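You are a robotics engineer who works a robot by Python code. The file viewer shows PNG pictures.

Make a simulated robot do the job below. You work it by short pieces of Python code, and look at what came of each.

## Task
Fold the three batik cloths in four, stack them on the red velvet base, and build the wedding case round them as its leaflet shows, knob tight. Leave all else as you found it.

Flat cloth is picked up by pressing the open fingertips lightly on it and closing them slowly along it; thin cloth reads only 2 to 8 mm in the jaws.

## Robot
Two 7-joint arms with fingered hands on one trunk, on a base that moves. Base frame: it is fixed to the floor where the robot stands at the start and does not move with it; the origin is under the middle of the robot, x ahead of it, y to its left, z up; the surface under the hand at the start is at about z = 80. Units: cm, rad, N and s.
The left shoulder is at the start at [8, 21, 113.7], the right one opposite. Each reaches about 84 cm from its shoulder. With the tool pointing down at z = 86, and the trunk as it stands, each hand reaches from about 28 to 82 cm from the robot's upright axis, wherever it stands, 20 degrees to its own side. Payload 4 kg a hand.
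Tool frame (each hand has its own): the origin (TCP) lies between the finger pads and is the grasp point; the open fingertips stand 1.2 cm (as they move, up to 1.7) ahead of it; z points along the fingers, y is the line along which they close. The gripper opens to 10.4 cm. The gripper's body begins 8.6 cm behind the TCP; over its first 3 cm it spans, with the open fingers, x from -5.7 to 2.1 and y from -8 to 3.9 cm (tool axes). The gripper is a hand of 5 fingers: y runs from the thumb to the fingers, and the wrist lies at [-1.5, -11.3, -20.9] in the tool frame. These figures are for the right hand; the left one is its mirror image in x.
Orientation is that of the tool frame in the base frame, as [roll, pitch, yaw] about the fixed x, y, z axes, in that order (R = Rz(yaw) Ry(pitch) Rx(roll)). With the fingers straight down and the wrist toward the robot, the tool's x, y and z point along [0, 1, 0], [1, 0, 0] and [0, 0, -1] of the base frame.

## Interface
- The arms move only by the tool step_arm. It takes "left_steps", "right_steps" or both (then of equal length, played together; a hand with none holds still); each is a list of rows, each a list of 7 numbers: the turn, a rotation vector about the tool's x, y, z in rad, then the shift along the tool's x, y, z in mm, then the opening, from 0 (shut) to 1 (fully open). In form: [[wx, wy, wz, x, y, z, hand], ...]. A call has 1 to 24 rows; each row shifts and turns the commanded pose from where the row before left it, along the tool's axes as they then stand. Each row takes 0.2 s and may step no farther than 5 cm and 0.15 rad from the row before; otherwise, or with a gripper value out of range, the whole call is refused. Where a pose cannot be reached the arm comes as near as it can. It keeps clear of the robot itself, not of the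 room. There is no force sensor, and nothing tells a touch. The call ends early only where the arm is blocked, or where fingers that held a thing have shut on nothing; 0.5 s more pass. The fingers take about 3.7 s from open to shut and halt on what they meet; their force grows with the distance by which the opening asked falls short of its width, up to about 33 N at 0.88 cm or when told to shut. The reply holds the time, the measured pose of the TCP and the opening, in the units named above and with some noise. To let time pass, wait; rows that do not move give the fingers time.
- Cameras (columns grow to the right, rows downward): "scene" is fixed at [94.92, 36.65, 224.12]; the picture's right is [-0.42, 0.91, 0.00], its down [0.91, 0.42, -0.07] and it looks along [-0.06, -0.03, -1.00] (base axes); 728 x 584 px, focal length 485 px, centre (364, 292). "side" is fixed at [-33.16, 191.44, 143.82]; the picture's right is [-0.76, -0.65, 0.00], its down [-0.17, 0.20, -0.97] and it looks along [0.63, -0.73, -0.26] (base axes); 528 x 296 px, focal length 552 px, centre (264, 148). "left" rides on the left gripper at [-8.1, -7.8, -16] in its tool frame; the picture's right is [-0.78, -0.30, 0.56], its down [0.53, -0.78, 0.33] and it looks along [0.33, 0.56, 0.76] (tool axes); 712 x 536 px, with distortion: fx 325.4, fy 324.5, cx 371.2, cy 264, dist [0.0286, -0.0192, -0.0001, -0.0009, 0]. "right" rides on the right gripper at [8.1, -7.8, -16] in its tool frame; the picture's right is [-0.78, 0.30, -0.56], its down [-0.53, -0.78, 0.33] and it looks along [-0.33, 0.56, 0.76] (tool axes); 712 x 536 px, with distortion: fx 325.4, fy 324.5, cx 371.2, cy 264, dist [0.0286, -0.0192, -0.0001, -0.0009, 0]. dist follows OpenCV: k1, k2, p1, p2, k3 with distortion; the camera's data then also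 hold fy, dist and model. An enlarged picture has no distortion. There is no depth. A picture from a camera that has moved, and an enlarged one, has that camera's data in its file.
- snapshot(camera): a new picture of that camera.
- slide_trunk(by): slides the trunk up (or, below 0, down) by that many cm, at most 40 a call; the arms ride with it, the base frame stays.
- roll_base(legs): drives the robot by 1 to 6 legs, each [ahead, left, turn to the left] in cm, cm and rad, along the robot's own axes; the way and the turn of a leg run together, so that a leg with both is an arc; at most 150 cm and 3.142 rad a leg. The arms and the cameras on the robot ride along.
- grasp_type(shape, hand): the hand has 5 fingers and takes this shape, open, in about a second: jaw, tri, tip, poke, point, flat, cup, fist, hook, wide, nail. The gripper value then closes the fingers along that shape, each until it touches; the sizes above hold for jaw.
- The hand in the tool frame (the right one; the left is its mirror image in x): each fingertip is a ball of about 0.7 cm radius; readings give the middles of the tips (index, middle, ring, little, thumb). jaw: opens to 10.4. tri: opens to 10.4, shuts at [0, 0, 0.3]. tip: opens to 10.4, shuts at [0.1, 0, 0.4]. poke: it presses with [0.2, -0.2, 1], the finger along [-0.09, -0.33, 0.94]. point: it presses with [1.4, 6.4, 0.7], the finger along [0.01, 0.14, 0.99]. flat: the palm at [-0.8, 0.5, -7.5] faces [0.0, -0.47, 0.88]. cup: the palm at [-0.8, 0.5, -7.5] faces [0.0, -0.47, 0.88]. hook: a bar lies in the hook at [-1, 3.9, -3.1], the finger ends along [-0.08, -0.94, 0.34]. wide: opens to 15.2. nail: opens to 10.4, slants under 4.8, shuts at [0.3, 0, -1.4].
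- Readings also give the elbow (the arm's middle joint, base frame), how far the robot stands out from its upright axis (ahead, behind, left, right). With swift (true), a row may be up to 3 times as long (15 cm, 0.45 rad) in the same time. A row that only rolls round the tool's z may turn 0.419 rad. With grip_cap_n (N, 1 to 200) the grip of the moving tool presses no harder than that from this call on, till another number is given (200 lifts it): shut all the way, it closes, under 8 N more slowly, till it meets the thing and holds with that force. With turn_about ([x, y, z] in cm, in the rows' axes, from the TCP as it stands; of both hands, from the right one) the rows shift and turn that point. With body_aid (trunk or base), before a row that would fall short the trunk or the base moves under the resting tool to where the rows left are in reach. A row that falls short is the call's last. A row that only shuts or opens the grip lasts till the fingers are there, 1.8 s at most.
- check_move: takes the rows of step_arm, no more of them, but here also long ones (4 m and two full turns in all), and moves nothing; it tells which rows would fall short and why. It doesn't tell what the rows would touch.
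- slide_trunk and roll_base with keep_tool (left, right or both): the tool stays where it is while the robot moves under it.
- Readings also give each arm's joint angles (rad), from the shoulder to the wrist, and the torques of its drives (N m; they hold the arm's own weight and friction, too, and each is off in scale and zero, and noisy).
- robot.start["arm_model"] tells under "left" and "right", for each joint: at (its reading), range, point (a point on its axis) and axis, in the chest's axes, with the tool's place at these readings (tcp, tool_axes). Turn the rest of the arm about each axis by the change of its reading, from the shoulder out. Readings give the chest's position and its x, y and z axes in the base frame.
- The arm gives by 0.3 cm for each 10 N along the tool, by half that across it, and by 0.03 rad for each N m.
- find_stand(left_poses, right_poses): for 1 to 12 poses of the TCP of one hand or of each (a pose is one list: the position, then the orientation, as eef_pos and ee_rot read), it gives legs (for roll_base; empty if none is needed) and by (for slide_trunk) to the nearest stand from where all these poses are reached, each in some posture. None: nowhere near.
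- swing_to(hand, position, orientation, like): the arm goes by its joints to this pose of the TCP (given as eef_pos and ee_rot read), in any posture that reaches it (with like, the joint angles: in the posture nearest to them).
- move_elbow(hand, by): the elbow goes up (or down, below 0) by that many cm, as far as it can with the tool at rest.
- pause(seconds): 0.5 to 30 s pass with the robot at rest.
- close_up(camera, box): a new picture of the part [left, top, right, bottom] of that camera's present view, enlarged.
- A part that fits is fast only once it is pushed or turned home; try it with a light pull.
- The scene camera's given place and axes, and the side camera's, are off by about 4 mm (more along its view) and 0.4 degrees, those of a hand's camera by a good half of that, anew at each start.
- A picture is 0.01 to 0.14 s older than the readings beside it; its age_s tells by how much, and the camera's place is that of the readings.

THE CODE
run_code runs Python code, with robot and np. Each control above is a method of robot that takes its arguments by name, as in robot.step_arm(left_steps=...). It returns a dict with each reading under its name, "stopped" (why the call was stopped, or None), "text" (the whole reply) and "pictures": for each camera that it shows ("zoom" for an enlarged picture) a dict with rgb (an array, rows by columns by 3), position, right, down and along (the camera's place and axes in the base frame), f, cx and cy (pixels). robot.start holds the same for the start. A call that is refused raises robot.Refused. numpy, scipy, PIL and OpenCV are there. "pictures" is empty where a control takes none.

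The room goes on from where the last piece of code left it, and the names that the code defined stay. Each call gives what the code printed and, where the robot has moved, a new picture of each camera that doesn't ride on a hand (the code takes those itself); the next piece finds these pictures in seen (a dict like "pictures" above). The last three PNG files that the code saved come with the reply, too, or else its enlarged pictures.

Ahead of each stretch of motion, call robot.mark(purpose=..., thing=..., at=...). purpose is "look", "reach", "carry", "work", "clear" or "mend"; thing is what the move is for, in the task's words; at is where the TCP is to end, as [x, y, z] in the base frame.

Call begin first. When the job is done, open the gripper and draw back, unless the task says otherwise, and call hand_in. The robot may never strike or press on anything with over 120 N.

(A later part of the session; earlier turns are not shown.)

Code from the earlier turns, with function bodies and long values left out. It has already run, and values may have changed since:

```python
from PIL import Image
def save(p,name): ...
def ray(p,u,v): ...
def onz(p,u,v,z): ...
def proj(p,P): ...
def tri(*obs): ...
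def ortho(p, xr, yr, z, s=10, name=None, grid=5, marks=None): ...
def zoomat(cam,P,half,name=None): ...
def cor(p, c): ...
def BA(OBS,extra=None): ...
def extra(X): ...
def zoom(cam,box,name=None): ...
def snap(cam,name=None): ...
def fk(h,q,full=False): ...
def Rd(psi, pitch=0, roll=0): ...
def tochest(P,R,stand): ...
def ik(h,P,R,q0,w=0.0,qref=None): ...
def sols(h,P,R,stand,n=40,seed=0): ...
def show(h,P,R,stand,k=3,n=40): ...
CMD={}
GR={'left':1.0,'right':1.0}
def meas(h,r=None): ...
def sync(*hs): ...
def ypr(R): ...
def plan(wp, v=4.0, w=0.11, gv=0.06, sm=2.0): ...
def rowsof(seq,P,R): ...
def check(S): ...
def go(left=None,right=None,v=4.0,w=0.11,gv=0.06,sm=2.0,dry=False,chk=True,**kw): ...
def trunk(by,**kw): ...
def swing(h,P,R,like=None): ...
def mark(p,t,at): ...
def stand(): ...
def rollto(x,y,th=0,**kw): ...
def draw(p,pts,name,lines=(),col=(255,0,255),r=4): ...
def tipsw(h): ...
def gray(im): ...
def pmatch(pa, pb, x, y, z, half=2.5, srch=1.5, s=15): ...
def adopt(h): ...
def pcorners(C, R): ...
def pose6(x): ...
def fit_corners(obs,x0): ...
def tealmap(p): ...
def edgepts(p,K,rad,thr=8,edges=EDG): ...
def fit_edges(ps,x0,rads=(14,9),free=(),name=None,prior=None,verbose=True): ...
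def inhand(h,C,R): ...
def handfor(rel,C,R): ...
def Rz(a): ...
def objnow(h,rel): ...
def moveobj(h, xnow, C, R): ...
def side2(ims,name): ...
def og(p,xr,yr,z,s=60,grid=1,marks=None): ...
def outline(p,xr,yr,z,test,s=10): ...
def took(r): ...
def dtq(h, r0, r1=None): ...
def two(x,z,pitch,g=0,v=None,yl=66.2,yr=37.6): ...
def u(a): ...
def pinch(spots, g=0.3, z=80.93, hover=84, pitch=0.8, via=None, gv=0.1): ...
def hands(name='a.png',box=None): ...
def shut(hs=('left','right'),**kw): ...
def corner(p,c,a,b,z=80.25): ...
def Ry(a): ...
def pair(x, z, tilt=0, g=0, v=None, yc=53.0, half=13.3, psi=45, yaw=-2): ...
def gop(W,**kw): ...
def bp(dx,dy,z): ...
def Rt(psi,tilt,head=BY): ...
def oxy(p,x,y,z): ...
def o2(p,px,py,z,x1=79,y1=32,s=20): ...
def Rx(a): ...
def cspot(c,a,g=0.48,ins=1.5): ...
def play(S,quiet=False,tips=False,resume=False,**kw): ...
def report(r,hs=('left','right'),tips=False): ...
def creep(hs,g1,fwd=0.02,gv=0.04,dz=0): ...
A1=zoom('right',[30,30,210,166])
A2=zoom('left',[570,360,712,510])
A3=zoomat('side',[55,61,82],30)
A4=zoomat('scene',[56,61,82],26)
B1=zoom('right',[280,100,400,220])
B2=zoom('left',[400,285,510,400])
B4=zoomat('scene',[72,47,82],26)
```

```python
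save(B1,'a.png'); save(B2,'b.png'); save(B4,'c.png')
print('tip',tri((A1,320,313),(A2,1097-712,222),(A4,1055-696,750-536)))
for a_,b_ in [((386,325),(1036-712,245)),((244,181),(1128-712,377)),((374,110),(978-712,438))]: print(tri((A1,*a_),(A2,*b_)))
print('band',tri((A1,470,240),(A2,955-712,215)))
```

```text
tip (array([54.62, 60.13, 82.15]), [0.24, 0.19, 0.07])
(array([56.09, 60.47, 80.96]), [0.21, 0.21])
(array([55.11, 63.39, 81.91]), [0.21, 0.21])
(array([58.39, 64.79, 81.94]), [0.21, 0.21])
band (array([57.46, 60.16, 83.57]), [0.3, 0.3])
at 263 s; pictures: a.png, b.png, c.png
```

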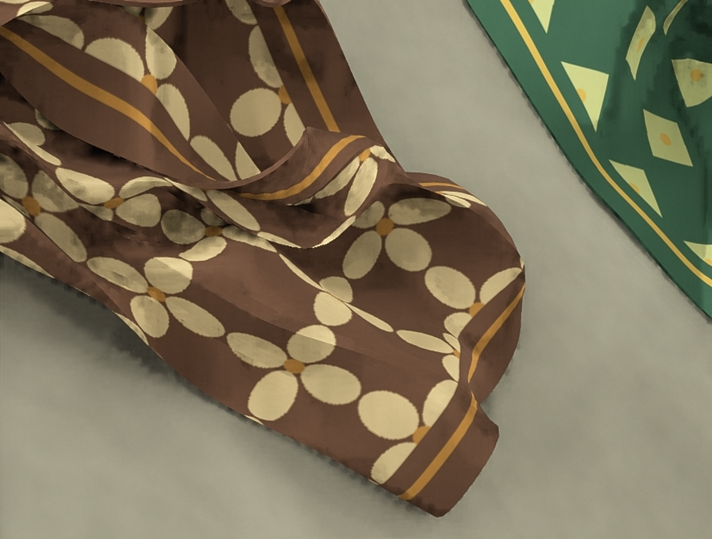

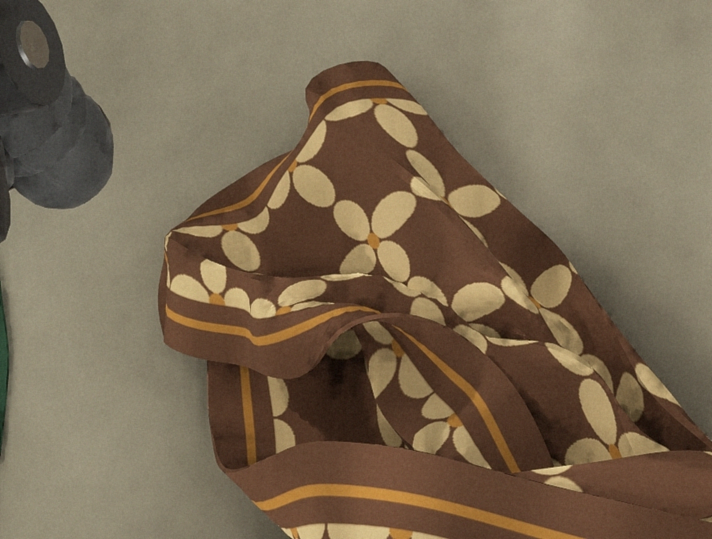

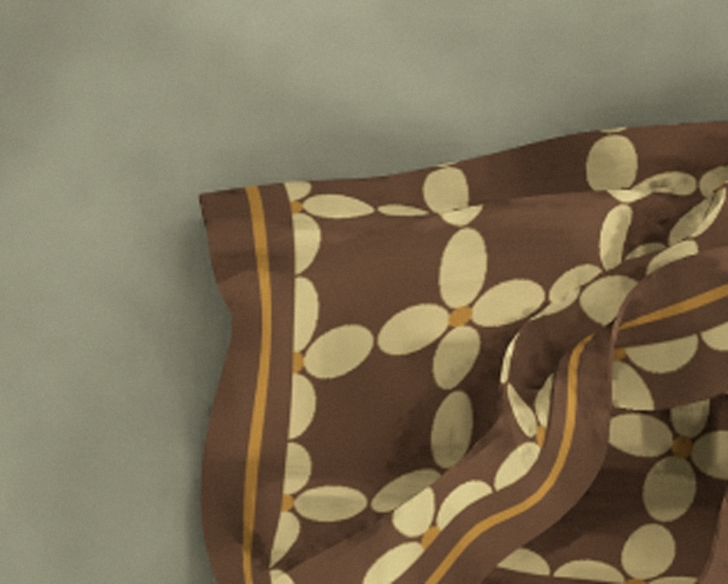

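```python
print(tri((A4,1007-696,972-536),(A2,888-712,276)))
for z in(83,83.5,84): print(z,onz(A2,900-712,160,z),onz(A1,560,249,z),onz(A4,940-696,900-536,z))
mark('mend','brown batik cloth, raised edge at the near corner',[58.8,59.6,82.2])
R=Rd(-108,0)
go(left=[([59,59.6,88],R,0.42,3.5),([58.8,59.5,86],R,0.42,1.5)],sm=2)
pl=zoom('left',[240,180,560,460],'a.png'); t=tipsw('left'); zs=zoomat('side',[58,60,83],36,'b.png')
```

```text
(array([59.23, 61.3 , 81.51]), [0.07, 0.07])
83 [58.11 58.84 83.  ] [59.69 60.03 83.  ] [58.76 59.08 83.  ]
83.5 [58.05 58.94 83.5 ] [59.4  59.65 83.5 ] [58.89 59.   83.5 ]
84 [57.99 59.05 84.  ] [59.11 59.26 84.  ] [59.02 58.92 84.  ]
l t266 [58.74 59.48 85.95] ypr [-108.1    -0.21   -0.23] err [-0.06 -0.02 -0.05] w 4.32 q [ 0.2  0.7 -0.7  1.   1.1 -1.5 -1.5]
at 266 s; pictures: scene, side, a.png, b.png
```

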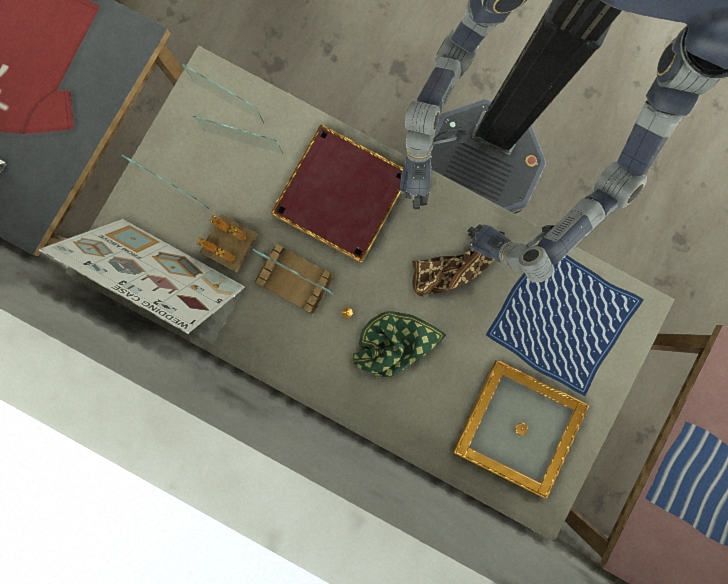

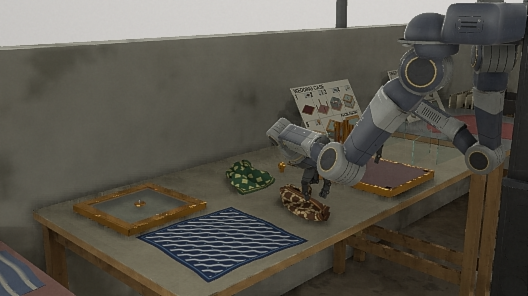

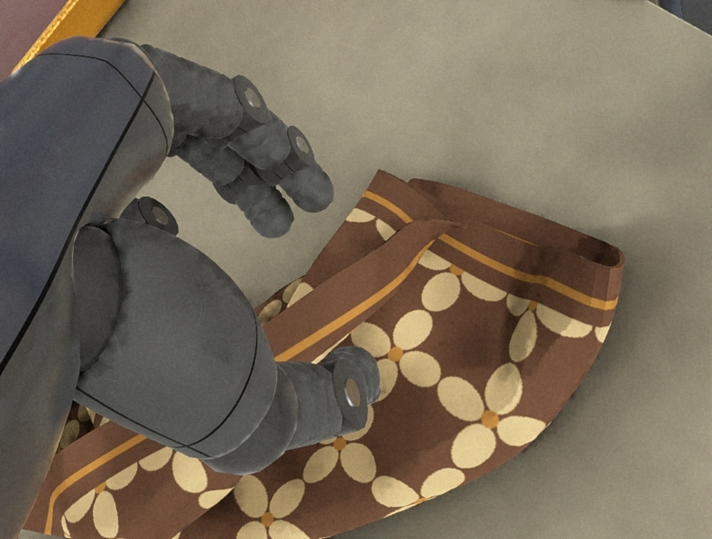

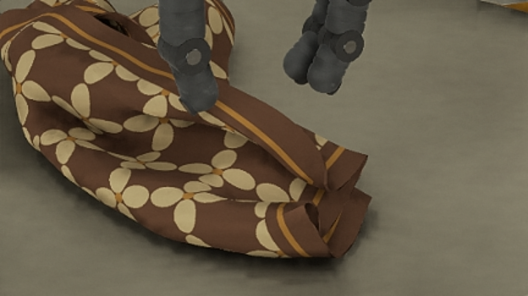

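```python
go(left=[([58.9,59.7,82.5],R,0.34,1.0)],sm=1.5,chk=False)
p1=zoom('left',[260,180,540,440])
shut(['left'],grip_cap_n=10)
p2=zoom('left',[260,180,540,440]); side2([p1['rgb'],p2['rgb']],'a.png'); zs=zoomat('side',[58,60,83],36,'b.png')
```

```text
l t267 [58.84 59.72 82.51] ypr [-108.1    -0.21   -0.23] err [-0.06  0.02  0.01] w 3.6 q [ 0.2  0.7 -0.7  0.9  1.1 -1.5 -1.6]
l t270 [58.83 59.72 82.55] ypr [-108.11   -0.09   -0.11] err [-0.07  0.02  0.05] w 0.0 q [ 0.2  0.7 -0.7  0.9  1.1 -1.5 -1.6]
   tips [-1.02, 0.03, 0.4] [0.83, 0.27, 0.45] [-0.11, -1.3, 0.46]
at 270 s; pictures: scene, side, a.png, b.png
```

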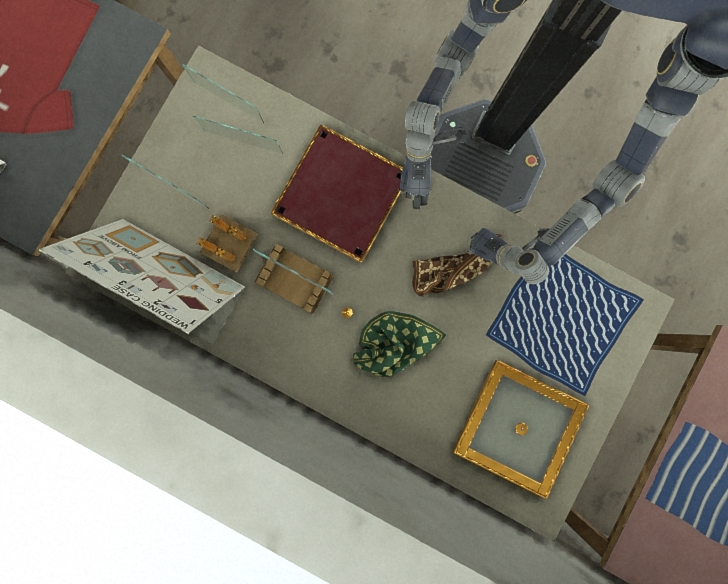

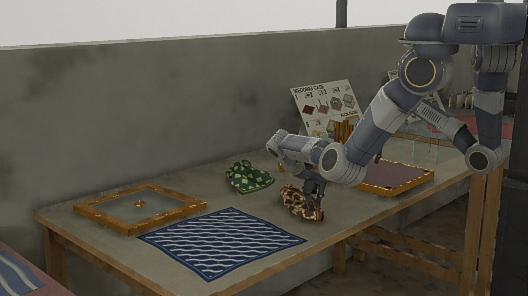

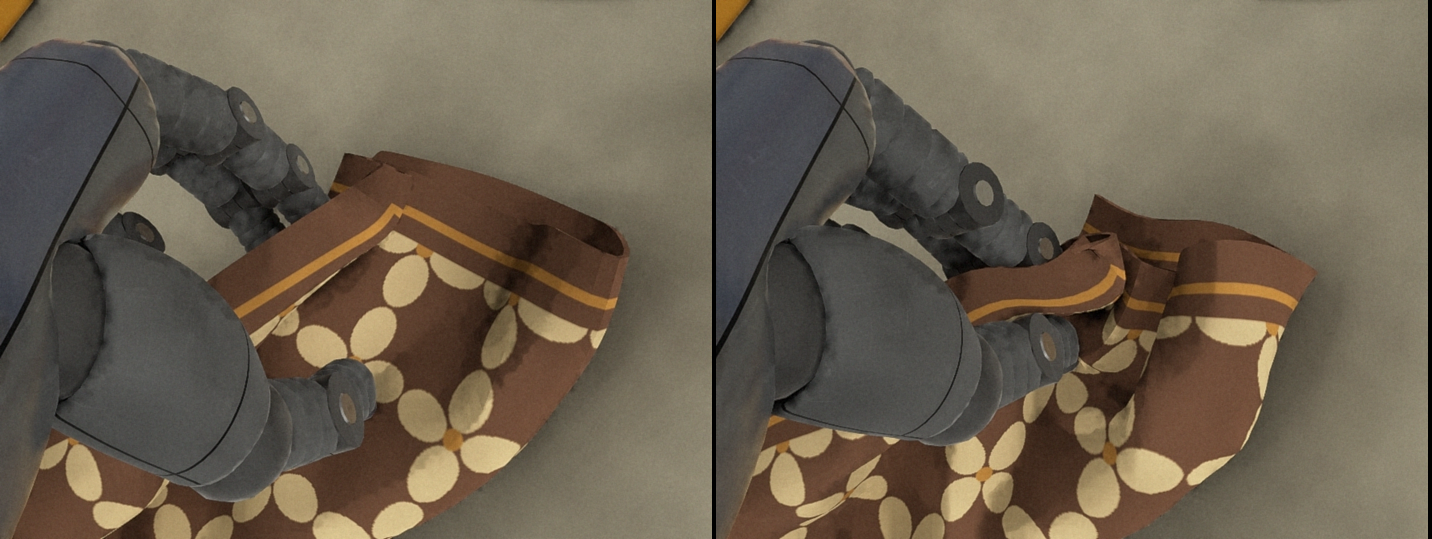

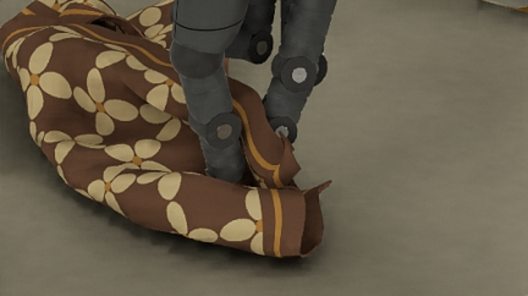

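```python
go(left=[([60,59,95],Rd(-95,3),0,1.6)],sm=2,tips=True)
pl=zoom('left',[200,160,600,500],'a.png'); zs=zoomat('side',[60,58,88],50,'b.png')
```

```text
l t273 [59.96 59.03 94.95] ypr [-94.98  -2.9   -0.17] err [-0.04  0.03 -0.05] w 0.0 q [ 0.3  0.7 -0.7  1.2  1.1 -1.6 -1.2]
   tips [-0.91, 0.04, 0.36] [0.83, 0.27, 0.45] [-0.03, -1.3, 0.4]
at 273 s; pictures: scene, side, a.png, b.png
```

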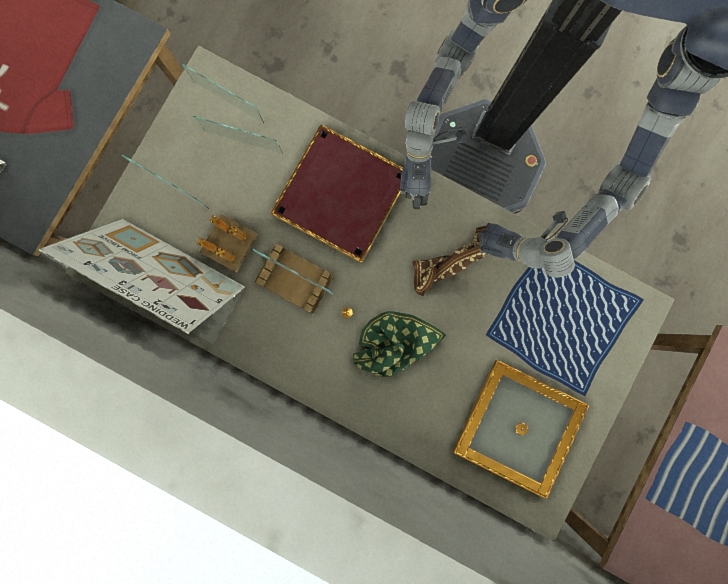

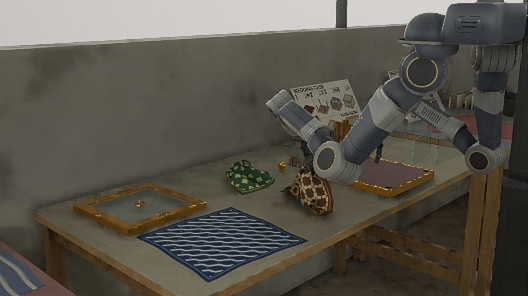

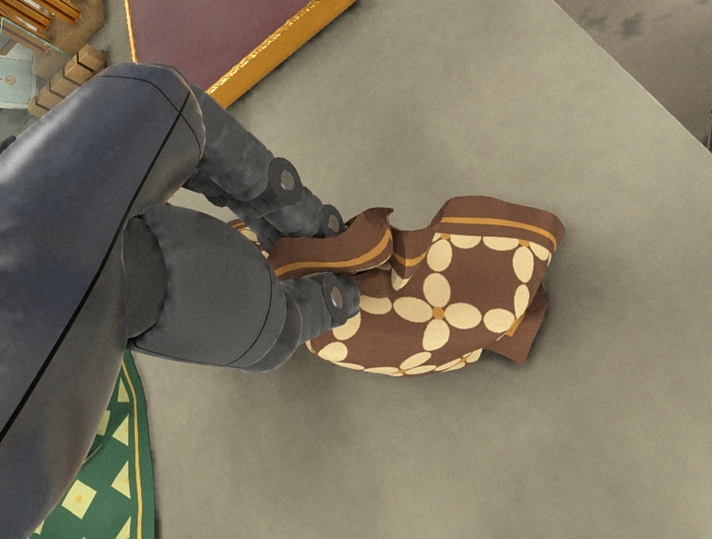

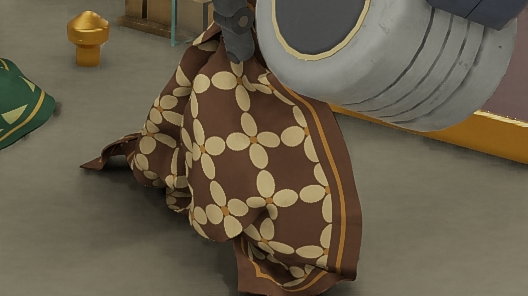

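```python
go(left=[([63,57,108],Rd(-72,14),0,2.2),([69,53,122],Rd(-52,35),0,2.5),([72,51,128],Rd(-48,45),0,1.5)],sm=3,tips=True)
zs=zoomat('side',[72,52,104],110,'a.png'); zc=zoomat('scene',[72,52,100],70,'b.png'); pr=snap('right','c.png')
```

```text
l t278 [ 72.    50.97 127.98] ypr [-48.23 -44.72  -0.08] err [ 0.   -0.03 -0.02] w 0.0 q [ 0.1  1.  -0.4  1.5  0.9 -1.  -0.3]
   tips [-0.91, 0.04, 0.36] [0.83, 0.27, 0.45] [-0.03, -1.3, 0.4]
at 279 s; pictures: scene, side, a.png, b.png, c.png
```

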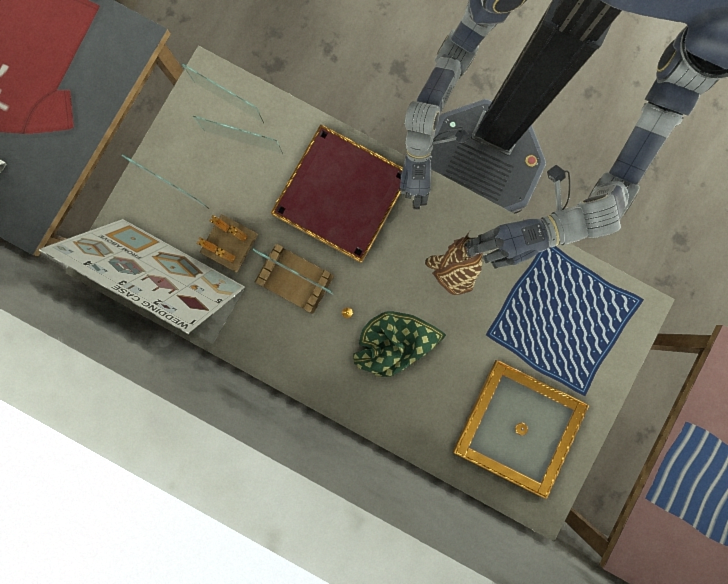

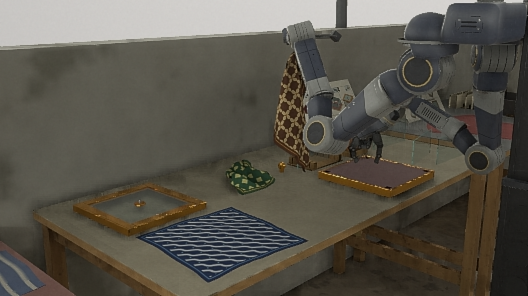

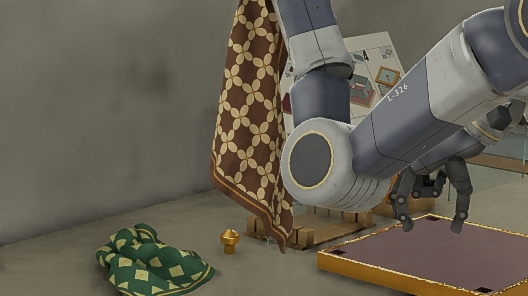

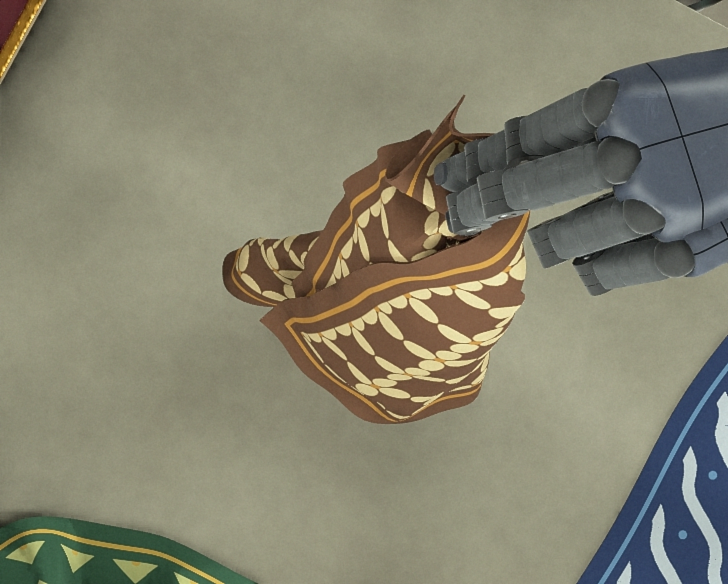

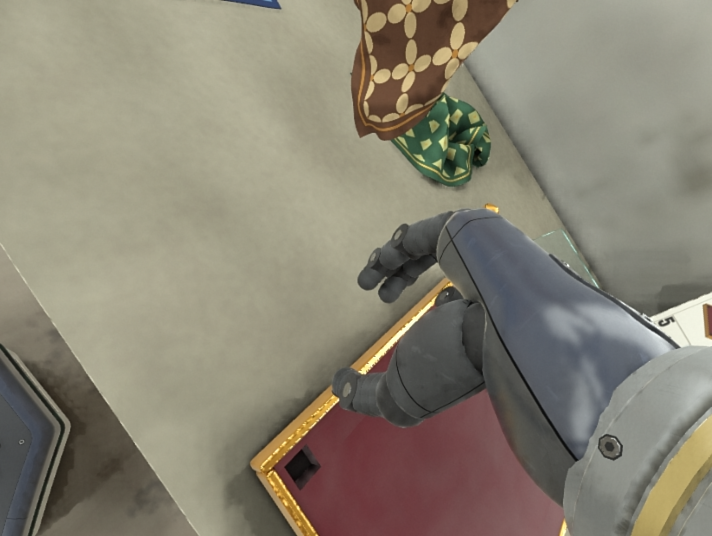

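```python
def Rside(head,elev=20,h='right'):
    # fingers along heading 'head', pointing 'elev' degrees down; index up; closing line level
    sg=1 if h=='right' else -1
    return Rz(head-90*sg)@Rx(sg*(90-elev))@Rd(0)
mark('mend','brown batik cloth, neighbouring corner',[68,44,99])
W=[([64,35,100],Rside(70,20),0.45,3)]
go(right=W,sm=2)
pr=snap('right','a.png'); zc=zoomat('scene',[72,50,98],45,'b.png'); zs=zoomat('side',[72,52,98],60,'c.png')
```

```text
r t283 [63.97 34.95 99.99] ypr [-20.12  -0.01  69.67] err [-0.03 -0.05 -0.01] w 4.72 q [ 1.   0.2 -0.6  1.6  1.2 -1.   0.2]
at 283 s; pictures: scene, side, a.png, b.png, c.png
```

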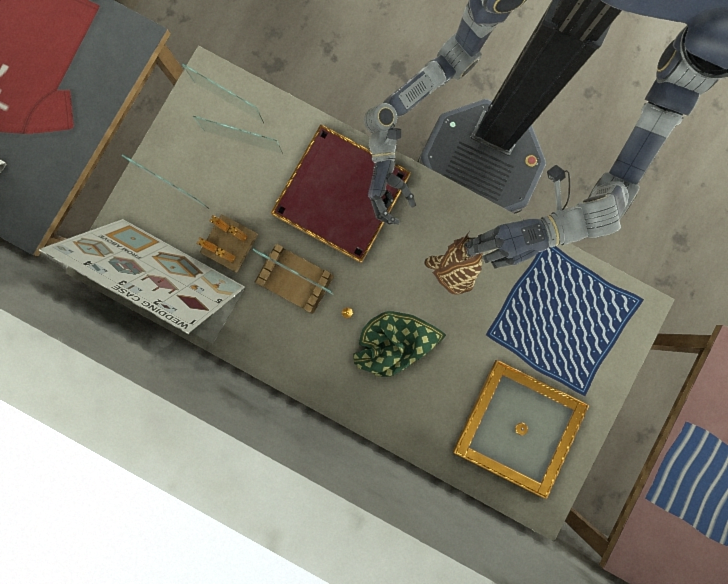

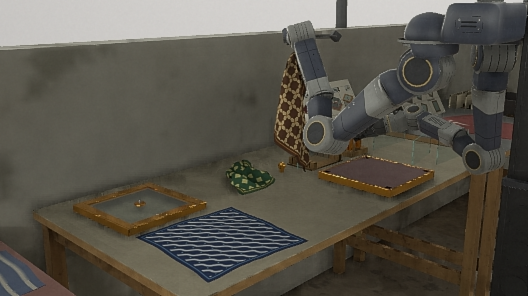

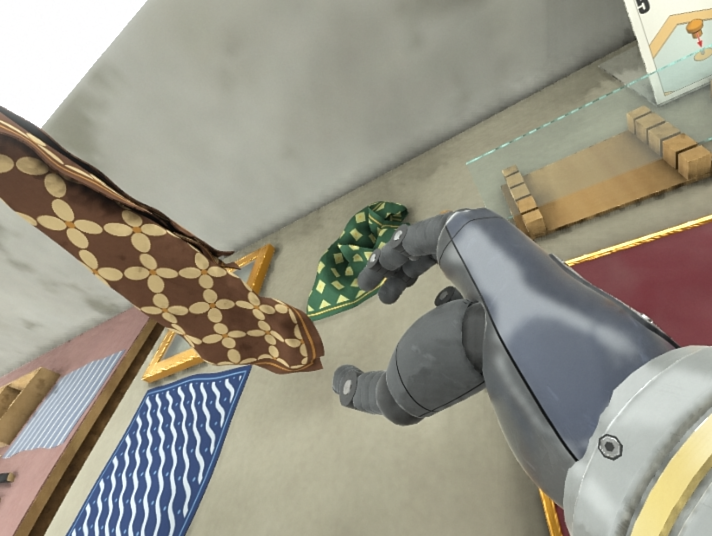

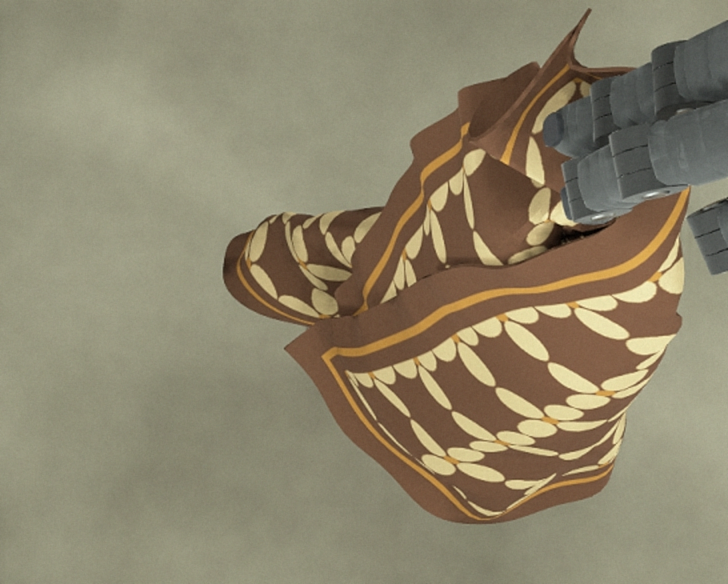

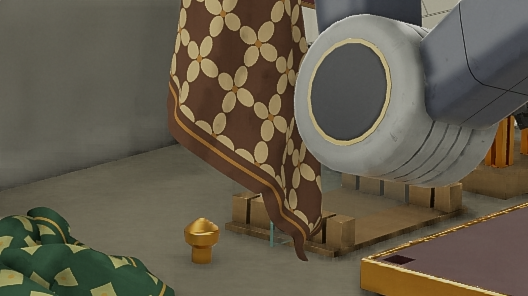

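```python
pr=zoom('right',[100,170,280,306],'a.png'); zc=zoomat('scene',[74,49,99],30,'b.png')
print(tri((zoomat('scene',[72,50,98],45),284,348),(snap('right'),234,251)))
```

```text
(array([ 75.65,  47.83, 103.06]), [0.02, 0.02])
at 283 s; pictures: a.png, b.png
```

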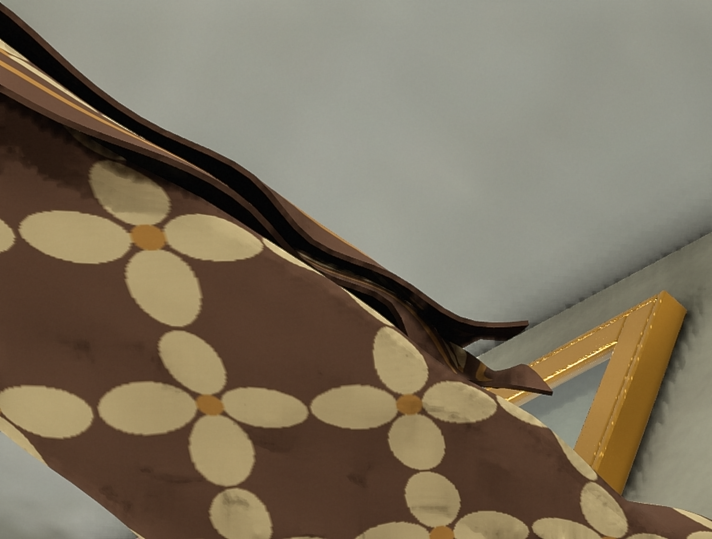

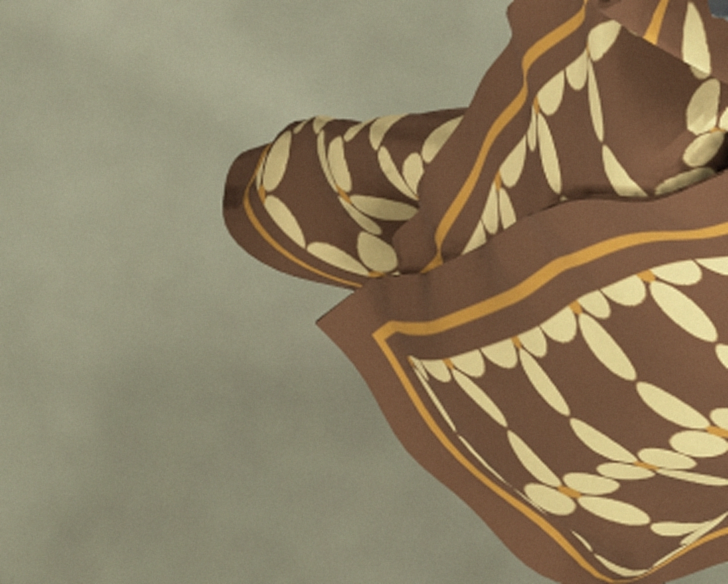

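```python
pA=pr; tip=np.array([75.65,47.83,103.06]); R=Rside(52,8)
G=tip+R[:,2]*2.1+[0,0,1.1]+R[:,1]*1.1
go(right=[(G-R[:,2]*7,R,0.28,2.5)],sm=2)
pr=zoom('right',[220,170,460,400],'a.png'); zc=zoomat('scene',[74,47,102],36,'b.png')
```

```text
r t285 [ 73.56  43.28 104.84] ypr [-38.     0.    81.82] err [ 0.03 -0.05 -0.  ] w 2.88 q [ 0.5  0.2 -0.6  1.5  0.7 -0.3  1. ]
at 285 s; pictures: scene, side, a.png, b.png
```

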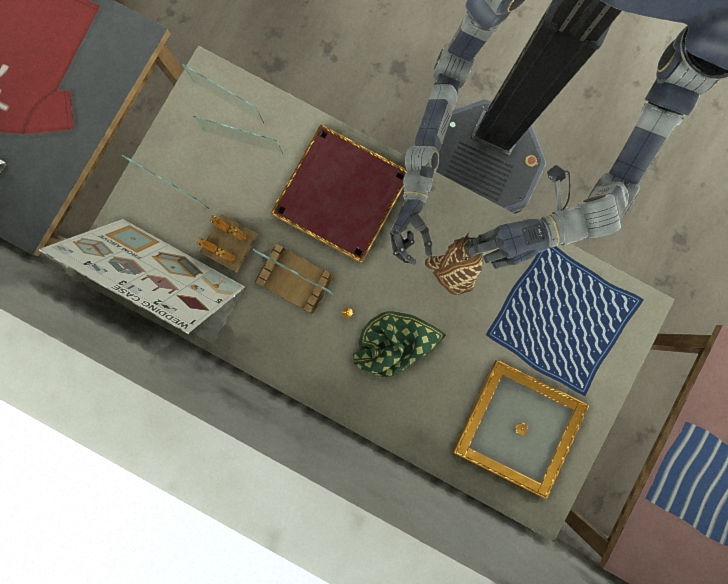

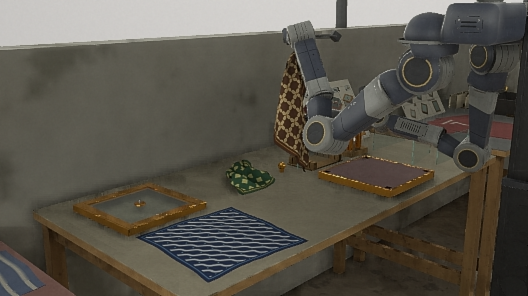

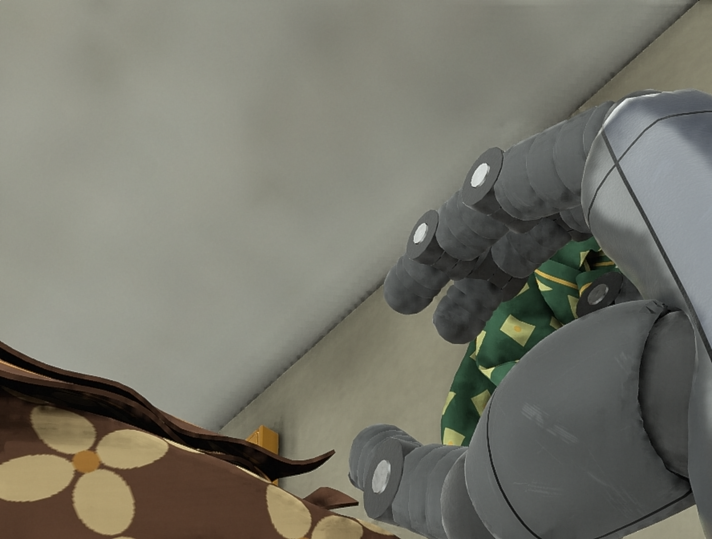

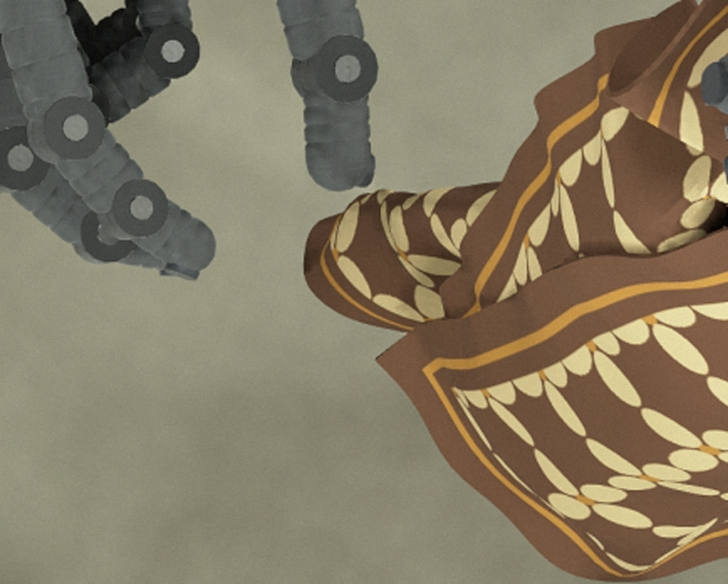

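```python
t2=tri((pA,527,324),(pr,334,453),(zc,375,359)); t4=tri((pA,551,393),(pr,357,503)); print(t2,t4)
print('edge2',tri((pA,470,333),(pr,290,468)), 'o',[onz(zc,430,372,z) for z in (103,104,105)],[onz(zc,487,397,z) for z in (106,107)])
P,R=meas('right'); print(R.T@(t2[0]-P),R.T@(t4[0]-P))
```

```text
(array([ 75.65,  47.92, 102.99]), [0.02, 0.08, 0.07]) (array([ 75.44,  48.98, 101.16]), [0.0, 0.0])
edge2 (array([ 75.87,  49.45, 103.46]), [0.06, 0.06]) o [array([ 75.4 ,  49.23, 103.  ]), array([ 75.56,  49.13, 104.  ]), array([ 75.72,  49.03, 105.  ])] [array([ 75.85,  50.44, 106.  ]), array([ 76.01,  50.33, 107.  ])]
[-1.13 -1.21  5.15] [-2.84 -2.03  6.12]
at 285 s; pictures: none, as the robot has not moved
```

```python
P,R=CMD['right']
go(right=[(P+R@[0,0.2,4.2],R,0.28,1.5),(P+R@[0,0.35,5.6],R,0.28,0.5),(P+R@[0,0.9,7.6],R,0.28,0.5)],sm=1.5,chk=False)
pr=zoom('right',[220,170,460,400],'a.png'); zc=zoomat('scene',[76,49,103],30,'b.png')
```

```text
r t288 [ 78.8   48.72 103.71] ypr [-37.88   0.    81.7 ] err [-0.07  0.01 -0.07] w 2.84 q [ 0.1  0.4 -0.3  1.3  0.3 -0.2  1.3]
at 289 s; pictures: scene, side, a.png, b.png
```

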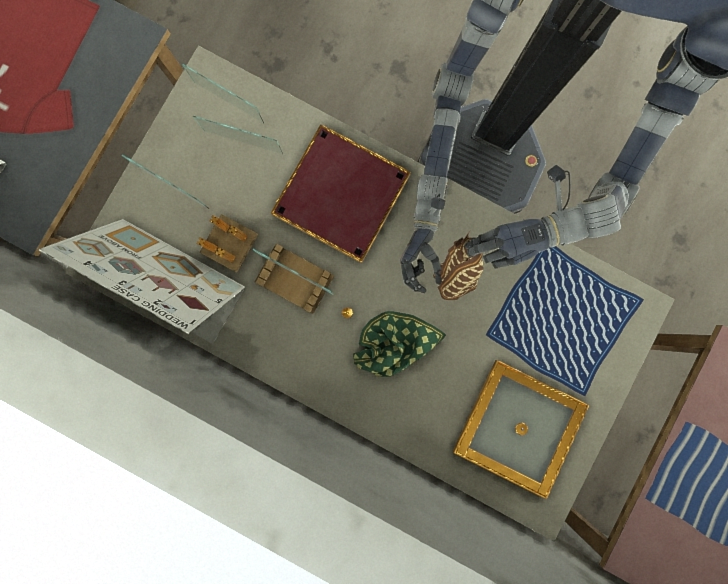

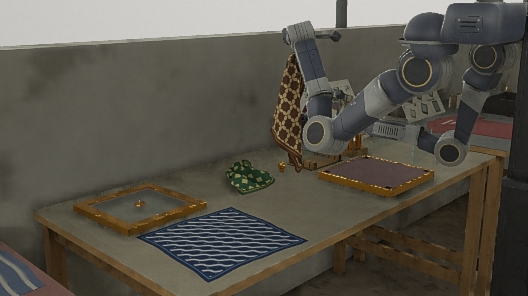

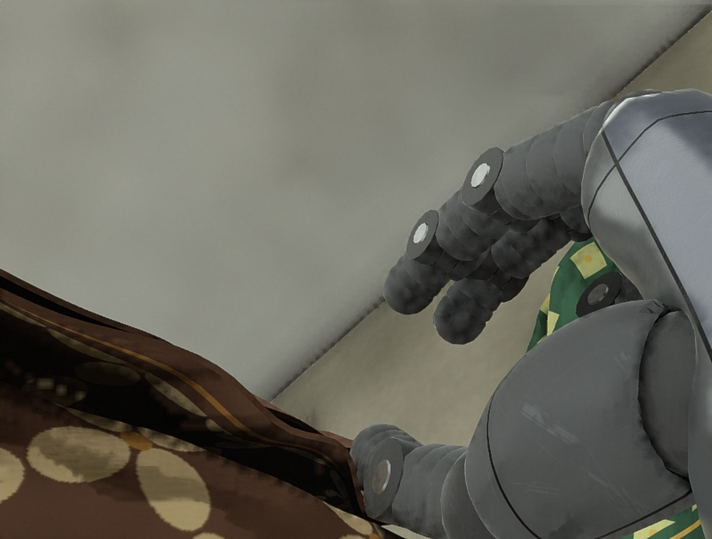

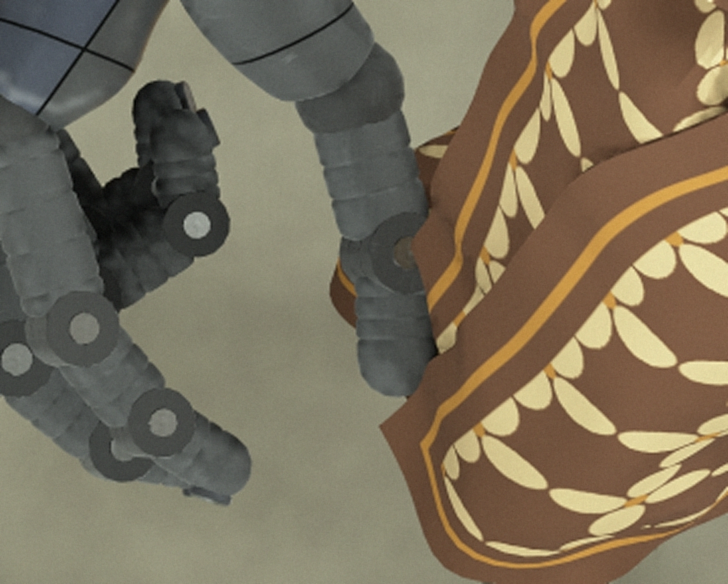

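```python
import inspect, time
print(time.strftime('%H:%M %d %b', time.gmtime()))
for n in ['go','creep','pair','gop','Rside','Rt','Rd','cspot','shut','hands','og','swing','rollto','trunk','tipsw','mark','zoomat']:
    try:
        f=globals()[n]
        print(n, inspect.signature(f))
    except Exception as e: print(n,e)
print(CMD, GR)
p=snap('scene','s'); q=snap('side','d'); r=snap('right','r')
```

```text
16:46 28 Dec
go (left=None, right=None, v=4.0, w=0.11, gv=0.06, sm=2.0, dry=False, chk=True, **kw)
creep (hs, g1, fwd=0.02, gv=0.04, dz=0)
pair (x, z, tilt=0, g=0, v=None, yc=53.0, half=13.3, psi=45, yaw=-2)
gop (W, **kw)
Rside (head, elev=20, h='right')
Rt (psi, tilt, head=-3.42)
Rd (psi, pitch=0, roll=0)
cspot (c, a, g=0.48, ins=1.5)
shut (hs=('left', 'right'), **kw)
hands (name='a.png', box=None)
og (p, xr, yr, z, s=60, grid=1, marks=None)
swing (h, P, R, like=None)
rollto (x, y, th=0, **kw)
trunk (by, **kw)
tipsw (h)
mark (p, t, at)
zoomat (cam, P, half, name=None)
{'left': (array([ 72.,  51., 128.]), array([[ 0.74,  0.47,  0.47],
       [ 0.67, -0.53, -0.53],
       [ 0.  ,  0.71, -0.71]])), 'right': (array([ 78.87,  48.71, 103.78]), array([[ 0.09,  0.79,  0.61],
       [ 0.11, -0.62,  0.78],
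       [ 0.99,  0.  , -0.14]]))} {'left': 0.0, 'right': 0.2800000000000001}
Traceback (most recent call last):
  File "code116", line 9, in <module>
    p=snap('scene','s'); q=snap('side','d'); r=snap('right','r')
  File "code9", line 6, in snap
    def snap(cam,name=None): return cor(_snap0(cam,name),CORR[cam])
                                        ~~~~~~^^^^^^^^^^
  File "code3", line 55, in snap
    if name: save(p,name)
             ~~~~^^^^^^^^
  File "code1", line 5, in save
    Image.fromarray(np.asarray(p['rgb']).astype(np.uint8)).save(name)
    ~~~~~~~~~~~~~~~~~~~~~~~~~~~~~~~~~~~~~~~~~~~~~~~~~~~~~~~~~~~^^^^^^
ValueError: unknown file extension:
at 289 s; pictures: none, as the robot has not moved
```

```python
p=snap('scene'); q=snap('side'); r=snap('right','r.png')
z1=zoomat('side',np.array([74,51,105.]),90,'d.png')
z2=zoomat('scene',np.array([76,50,108.]),90,'s.png')
print(stand()); print(tipsw('right'))
```

```text
(10.1, 55.12, np.float64(-0.41252248420420584), 129.29)
[[ 80.85  47.88 104.55]
 [ 80.74  47.54 102.73]
 [ 74.69  44.62 102.11]
 [ 74.06  43.98 100.92]
 [ 77.2   50.34 103.69]]
at 289 s; pictures: r.png, d.png, s.png
```

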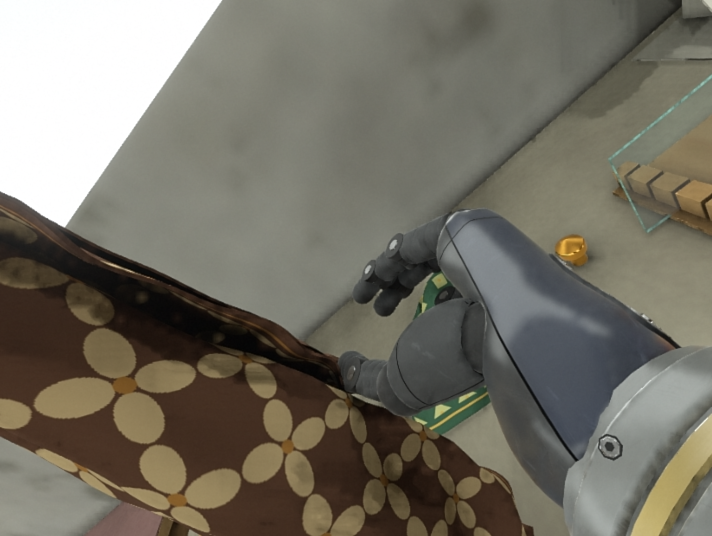

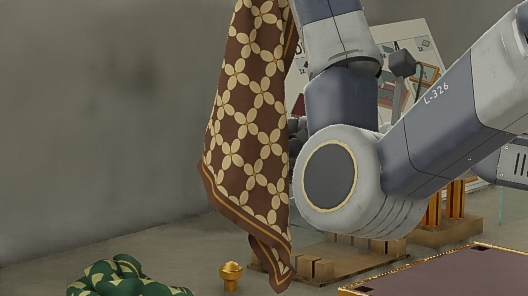

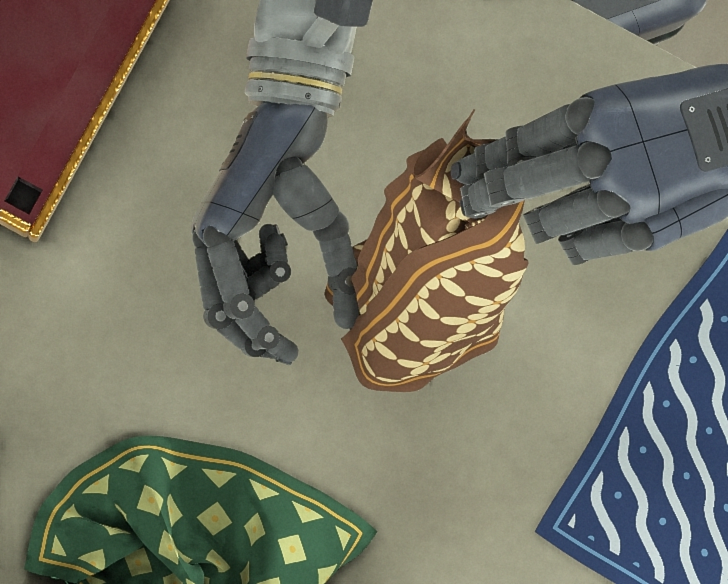

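```python
z1=zoom('right',[280,280,440,420],'r.png')
z2=zoomat('scene',np.array([78.5,50.5,103.]),32,'s.png')
tw=tipsw('right')
for z in (z1,z2):
    print([np.round(proj(z,t_),0) for t_ in tw[[0,1,4]]])
```

```text
[array([350.,  43.]), array([441.,  91.]), array([310., 319.])]
[array([222., 330.]), array([199., 324.]), array([387., 230.])]
at 289 s; pictures: r.png, s.png
```

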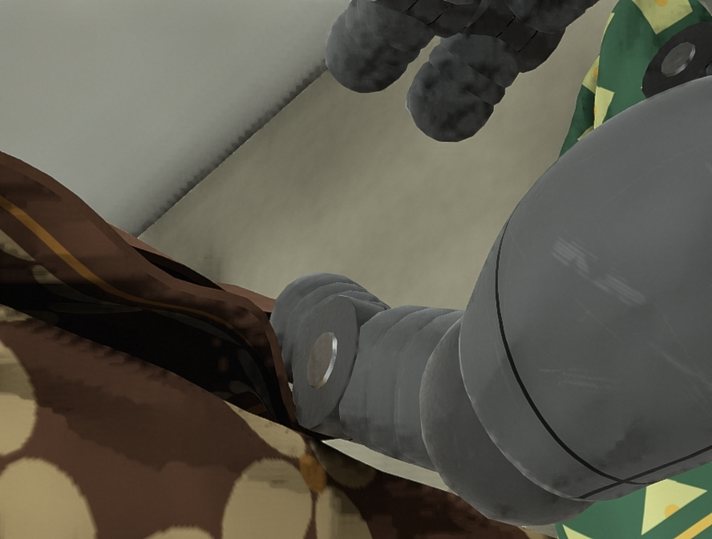

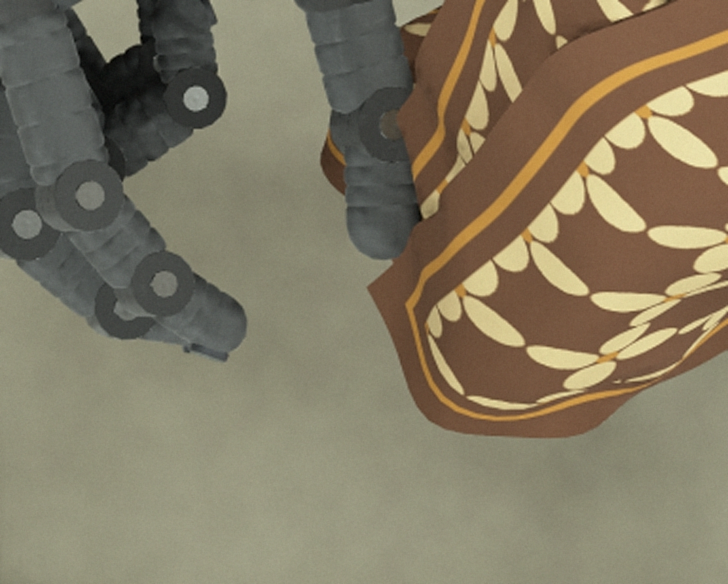

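```python
l=snap('left','l.png')
z3=zoomat('side',np.array([78.5,52,104.]),44,'d.png')
pts=[onz(z2,368,288,zz) for zz in (100,102,104,106,108)]
for P_ in pts: print(np.round(P_,2), np.round(proj(z3,P_),0), np.round(proj(z1,P_),0), np.round(proj(l,P_),0))
print(np.round(proj(z3,tw[4]),0),np.round(proj(z3,tw[0]),0))
```

```text
[ 78.04  50.91 100.  ] [284. 215.] [441. 401.] [538. 567.]
[ 78.32  50.68 102.  ] [283. 178.] [363. 328.] [525. 548.]
[ 78.59  50.46 104.  ] [282. 142.] [280. 249.] [511. 529.]
[ 78.87  50.23 106.  ] [281. 105.] [190. 165.] [497. 510.]
[ 79.14  50.   108.  ] [280.  68.] [94. 74.] [483. 491.]
[303. 150.] [280. 119.]
at 289 s; pictures: l.png, d.png
```

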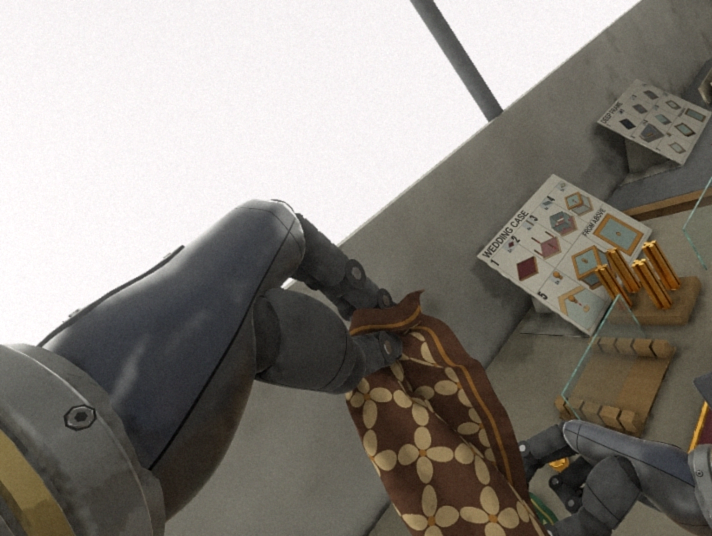

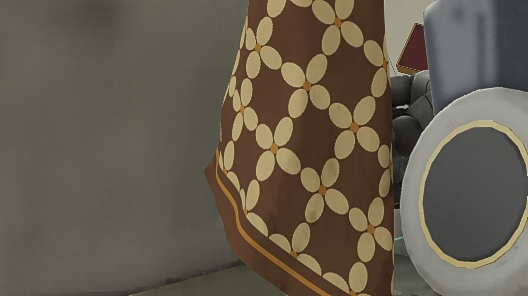

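```python
mark('mend','brown batik cloth',[79.0,50.6,100.9])
R=Rside(56,8)
go(right=[(np.array([78.3,48.9,101.0]),Rside(54,8),0.28),(np.array([79.0,50.6,100.9]),R,0.28)],v=1.0,grip_cap_n=10)
z1=zoom('right',[250,200,470,420],'r.png')
z2=zoomat('scene',np.array([78.5,51.5,103.]),40,'s.png')
z3=zoomat('side',np.array([78.5,52,102.]),60,'d.png')
tw=tipsw('right'); print(tw)
```

```text
r t290 [ 79.01  50.56 100.82] ypr [-34.27   0.    81.99] err [ 0.01 -0.04 -0.08] w 2.84 q [ 0.2  0.5 -0.6  1.1  0.5 -0.1  1.2]
[[ 81.1   49.85 101.67]
 [ 81.02  49.51  99.84]
 [ 75.18  46.21  99.2 ]
 [ 74.59  45.54  98.  ]
 [ 77.31  52.08 100.8 ]]
at 291 s; pictures: scene, side, r.png, s.png, d.png
```

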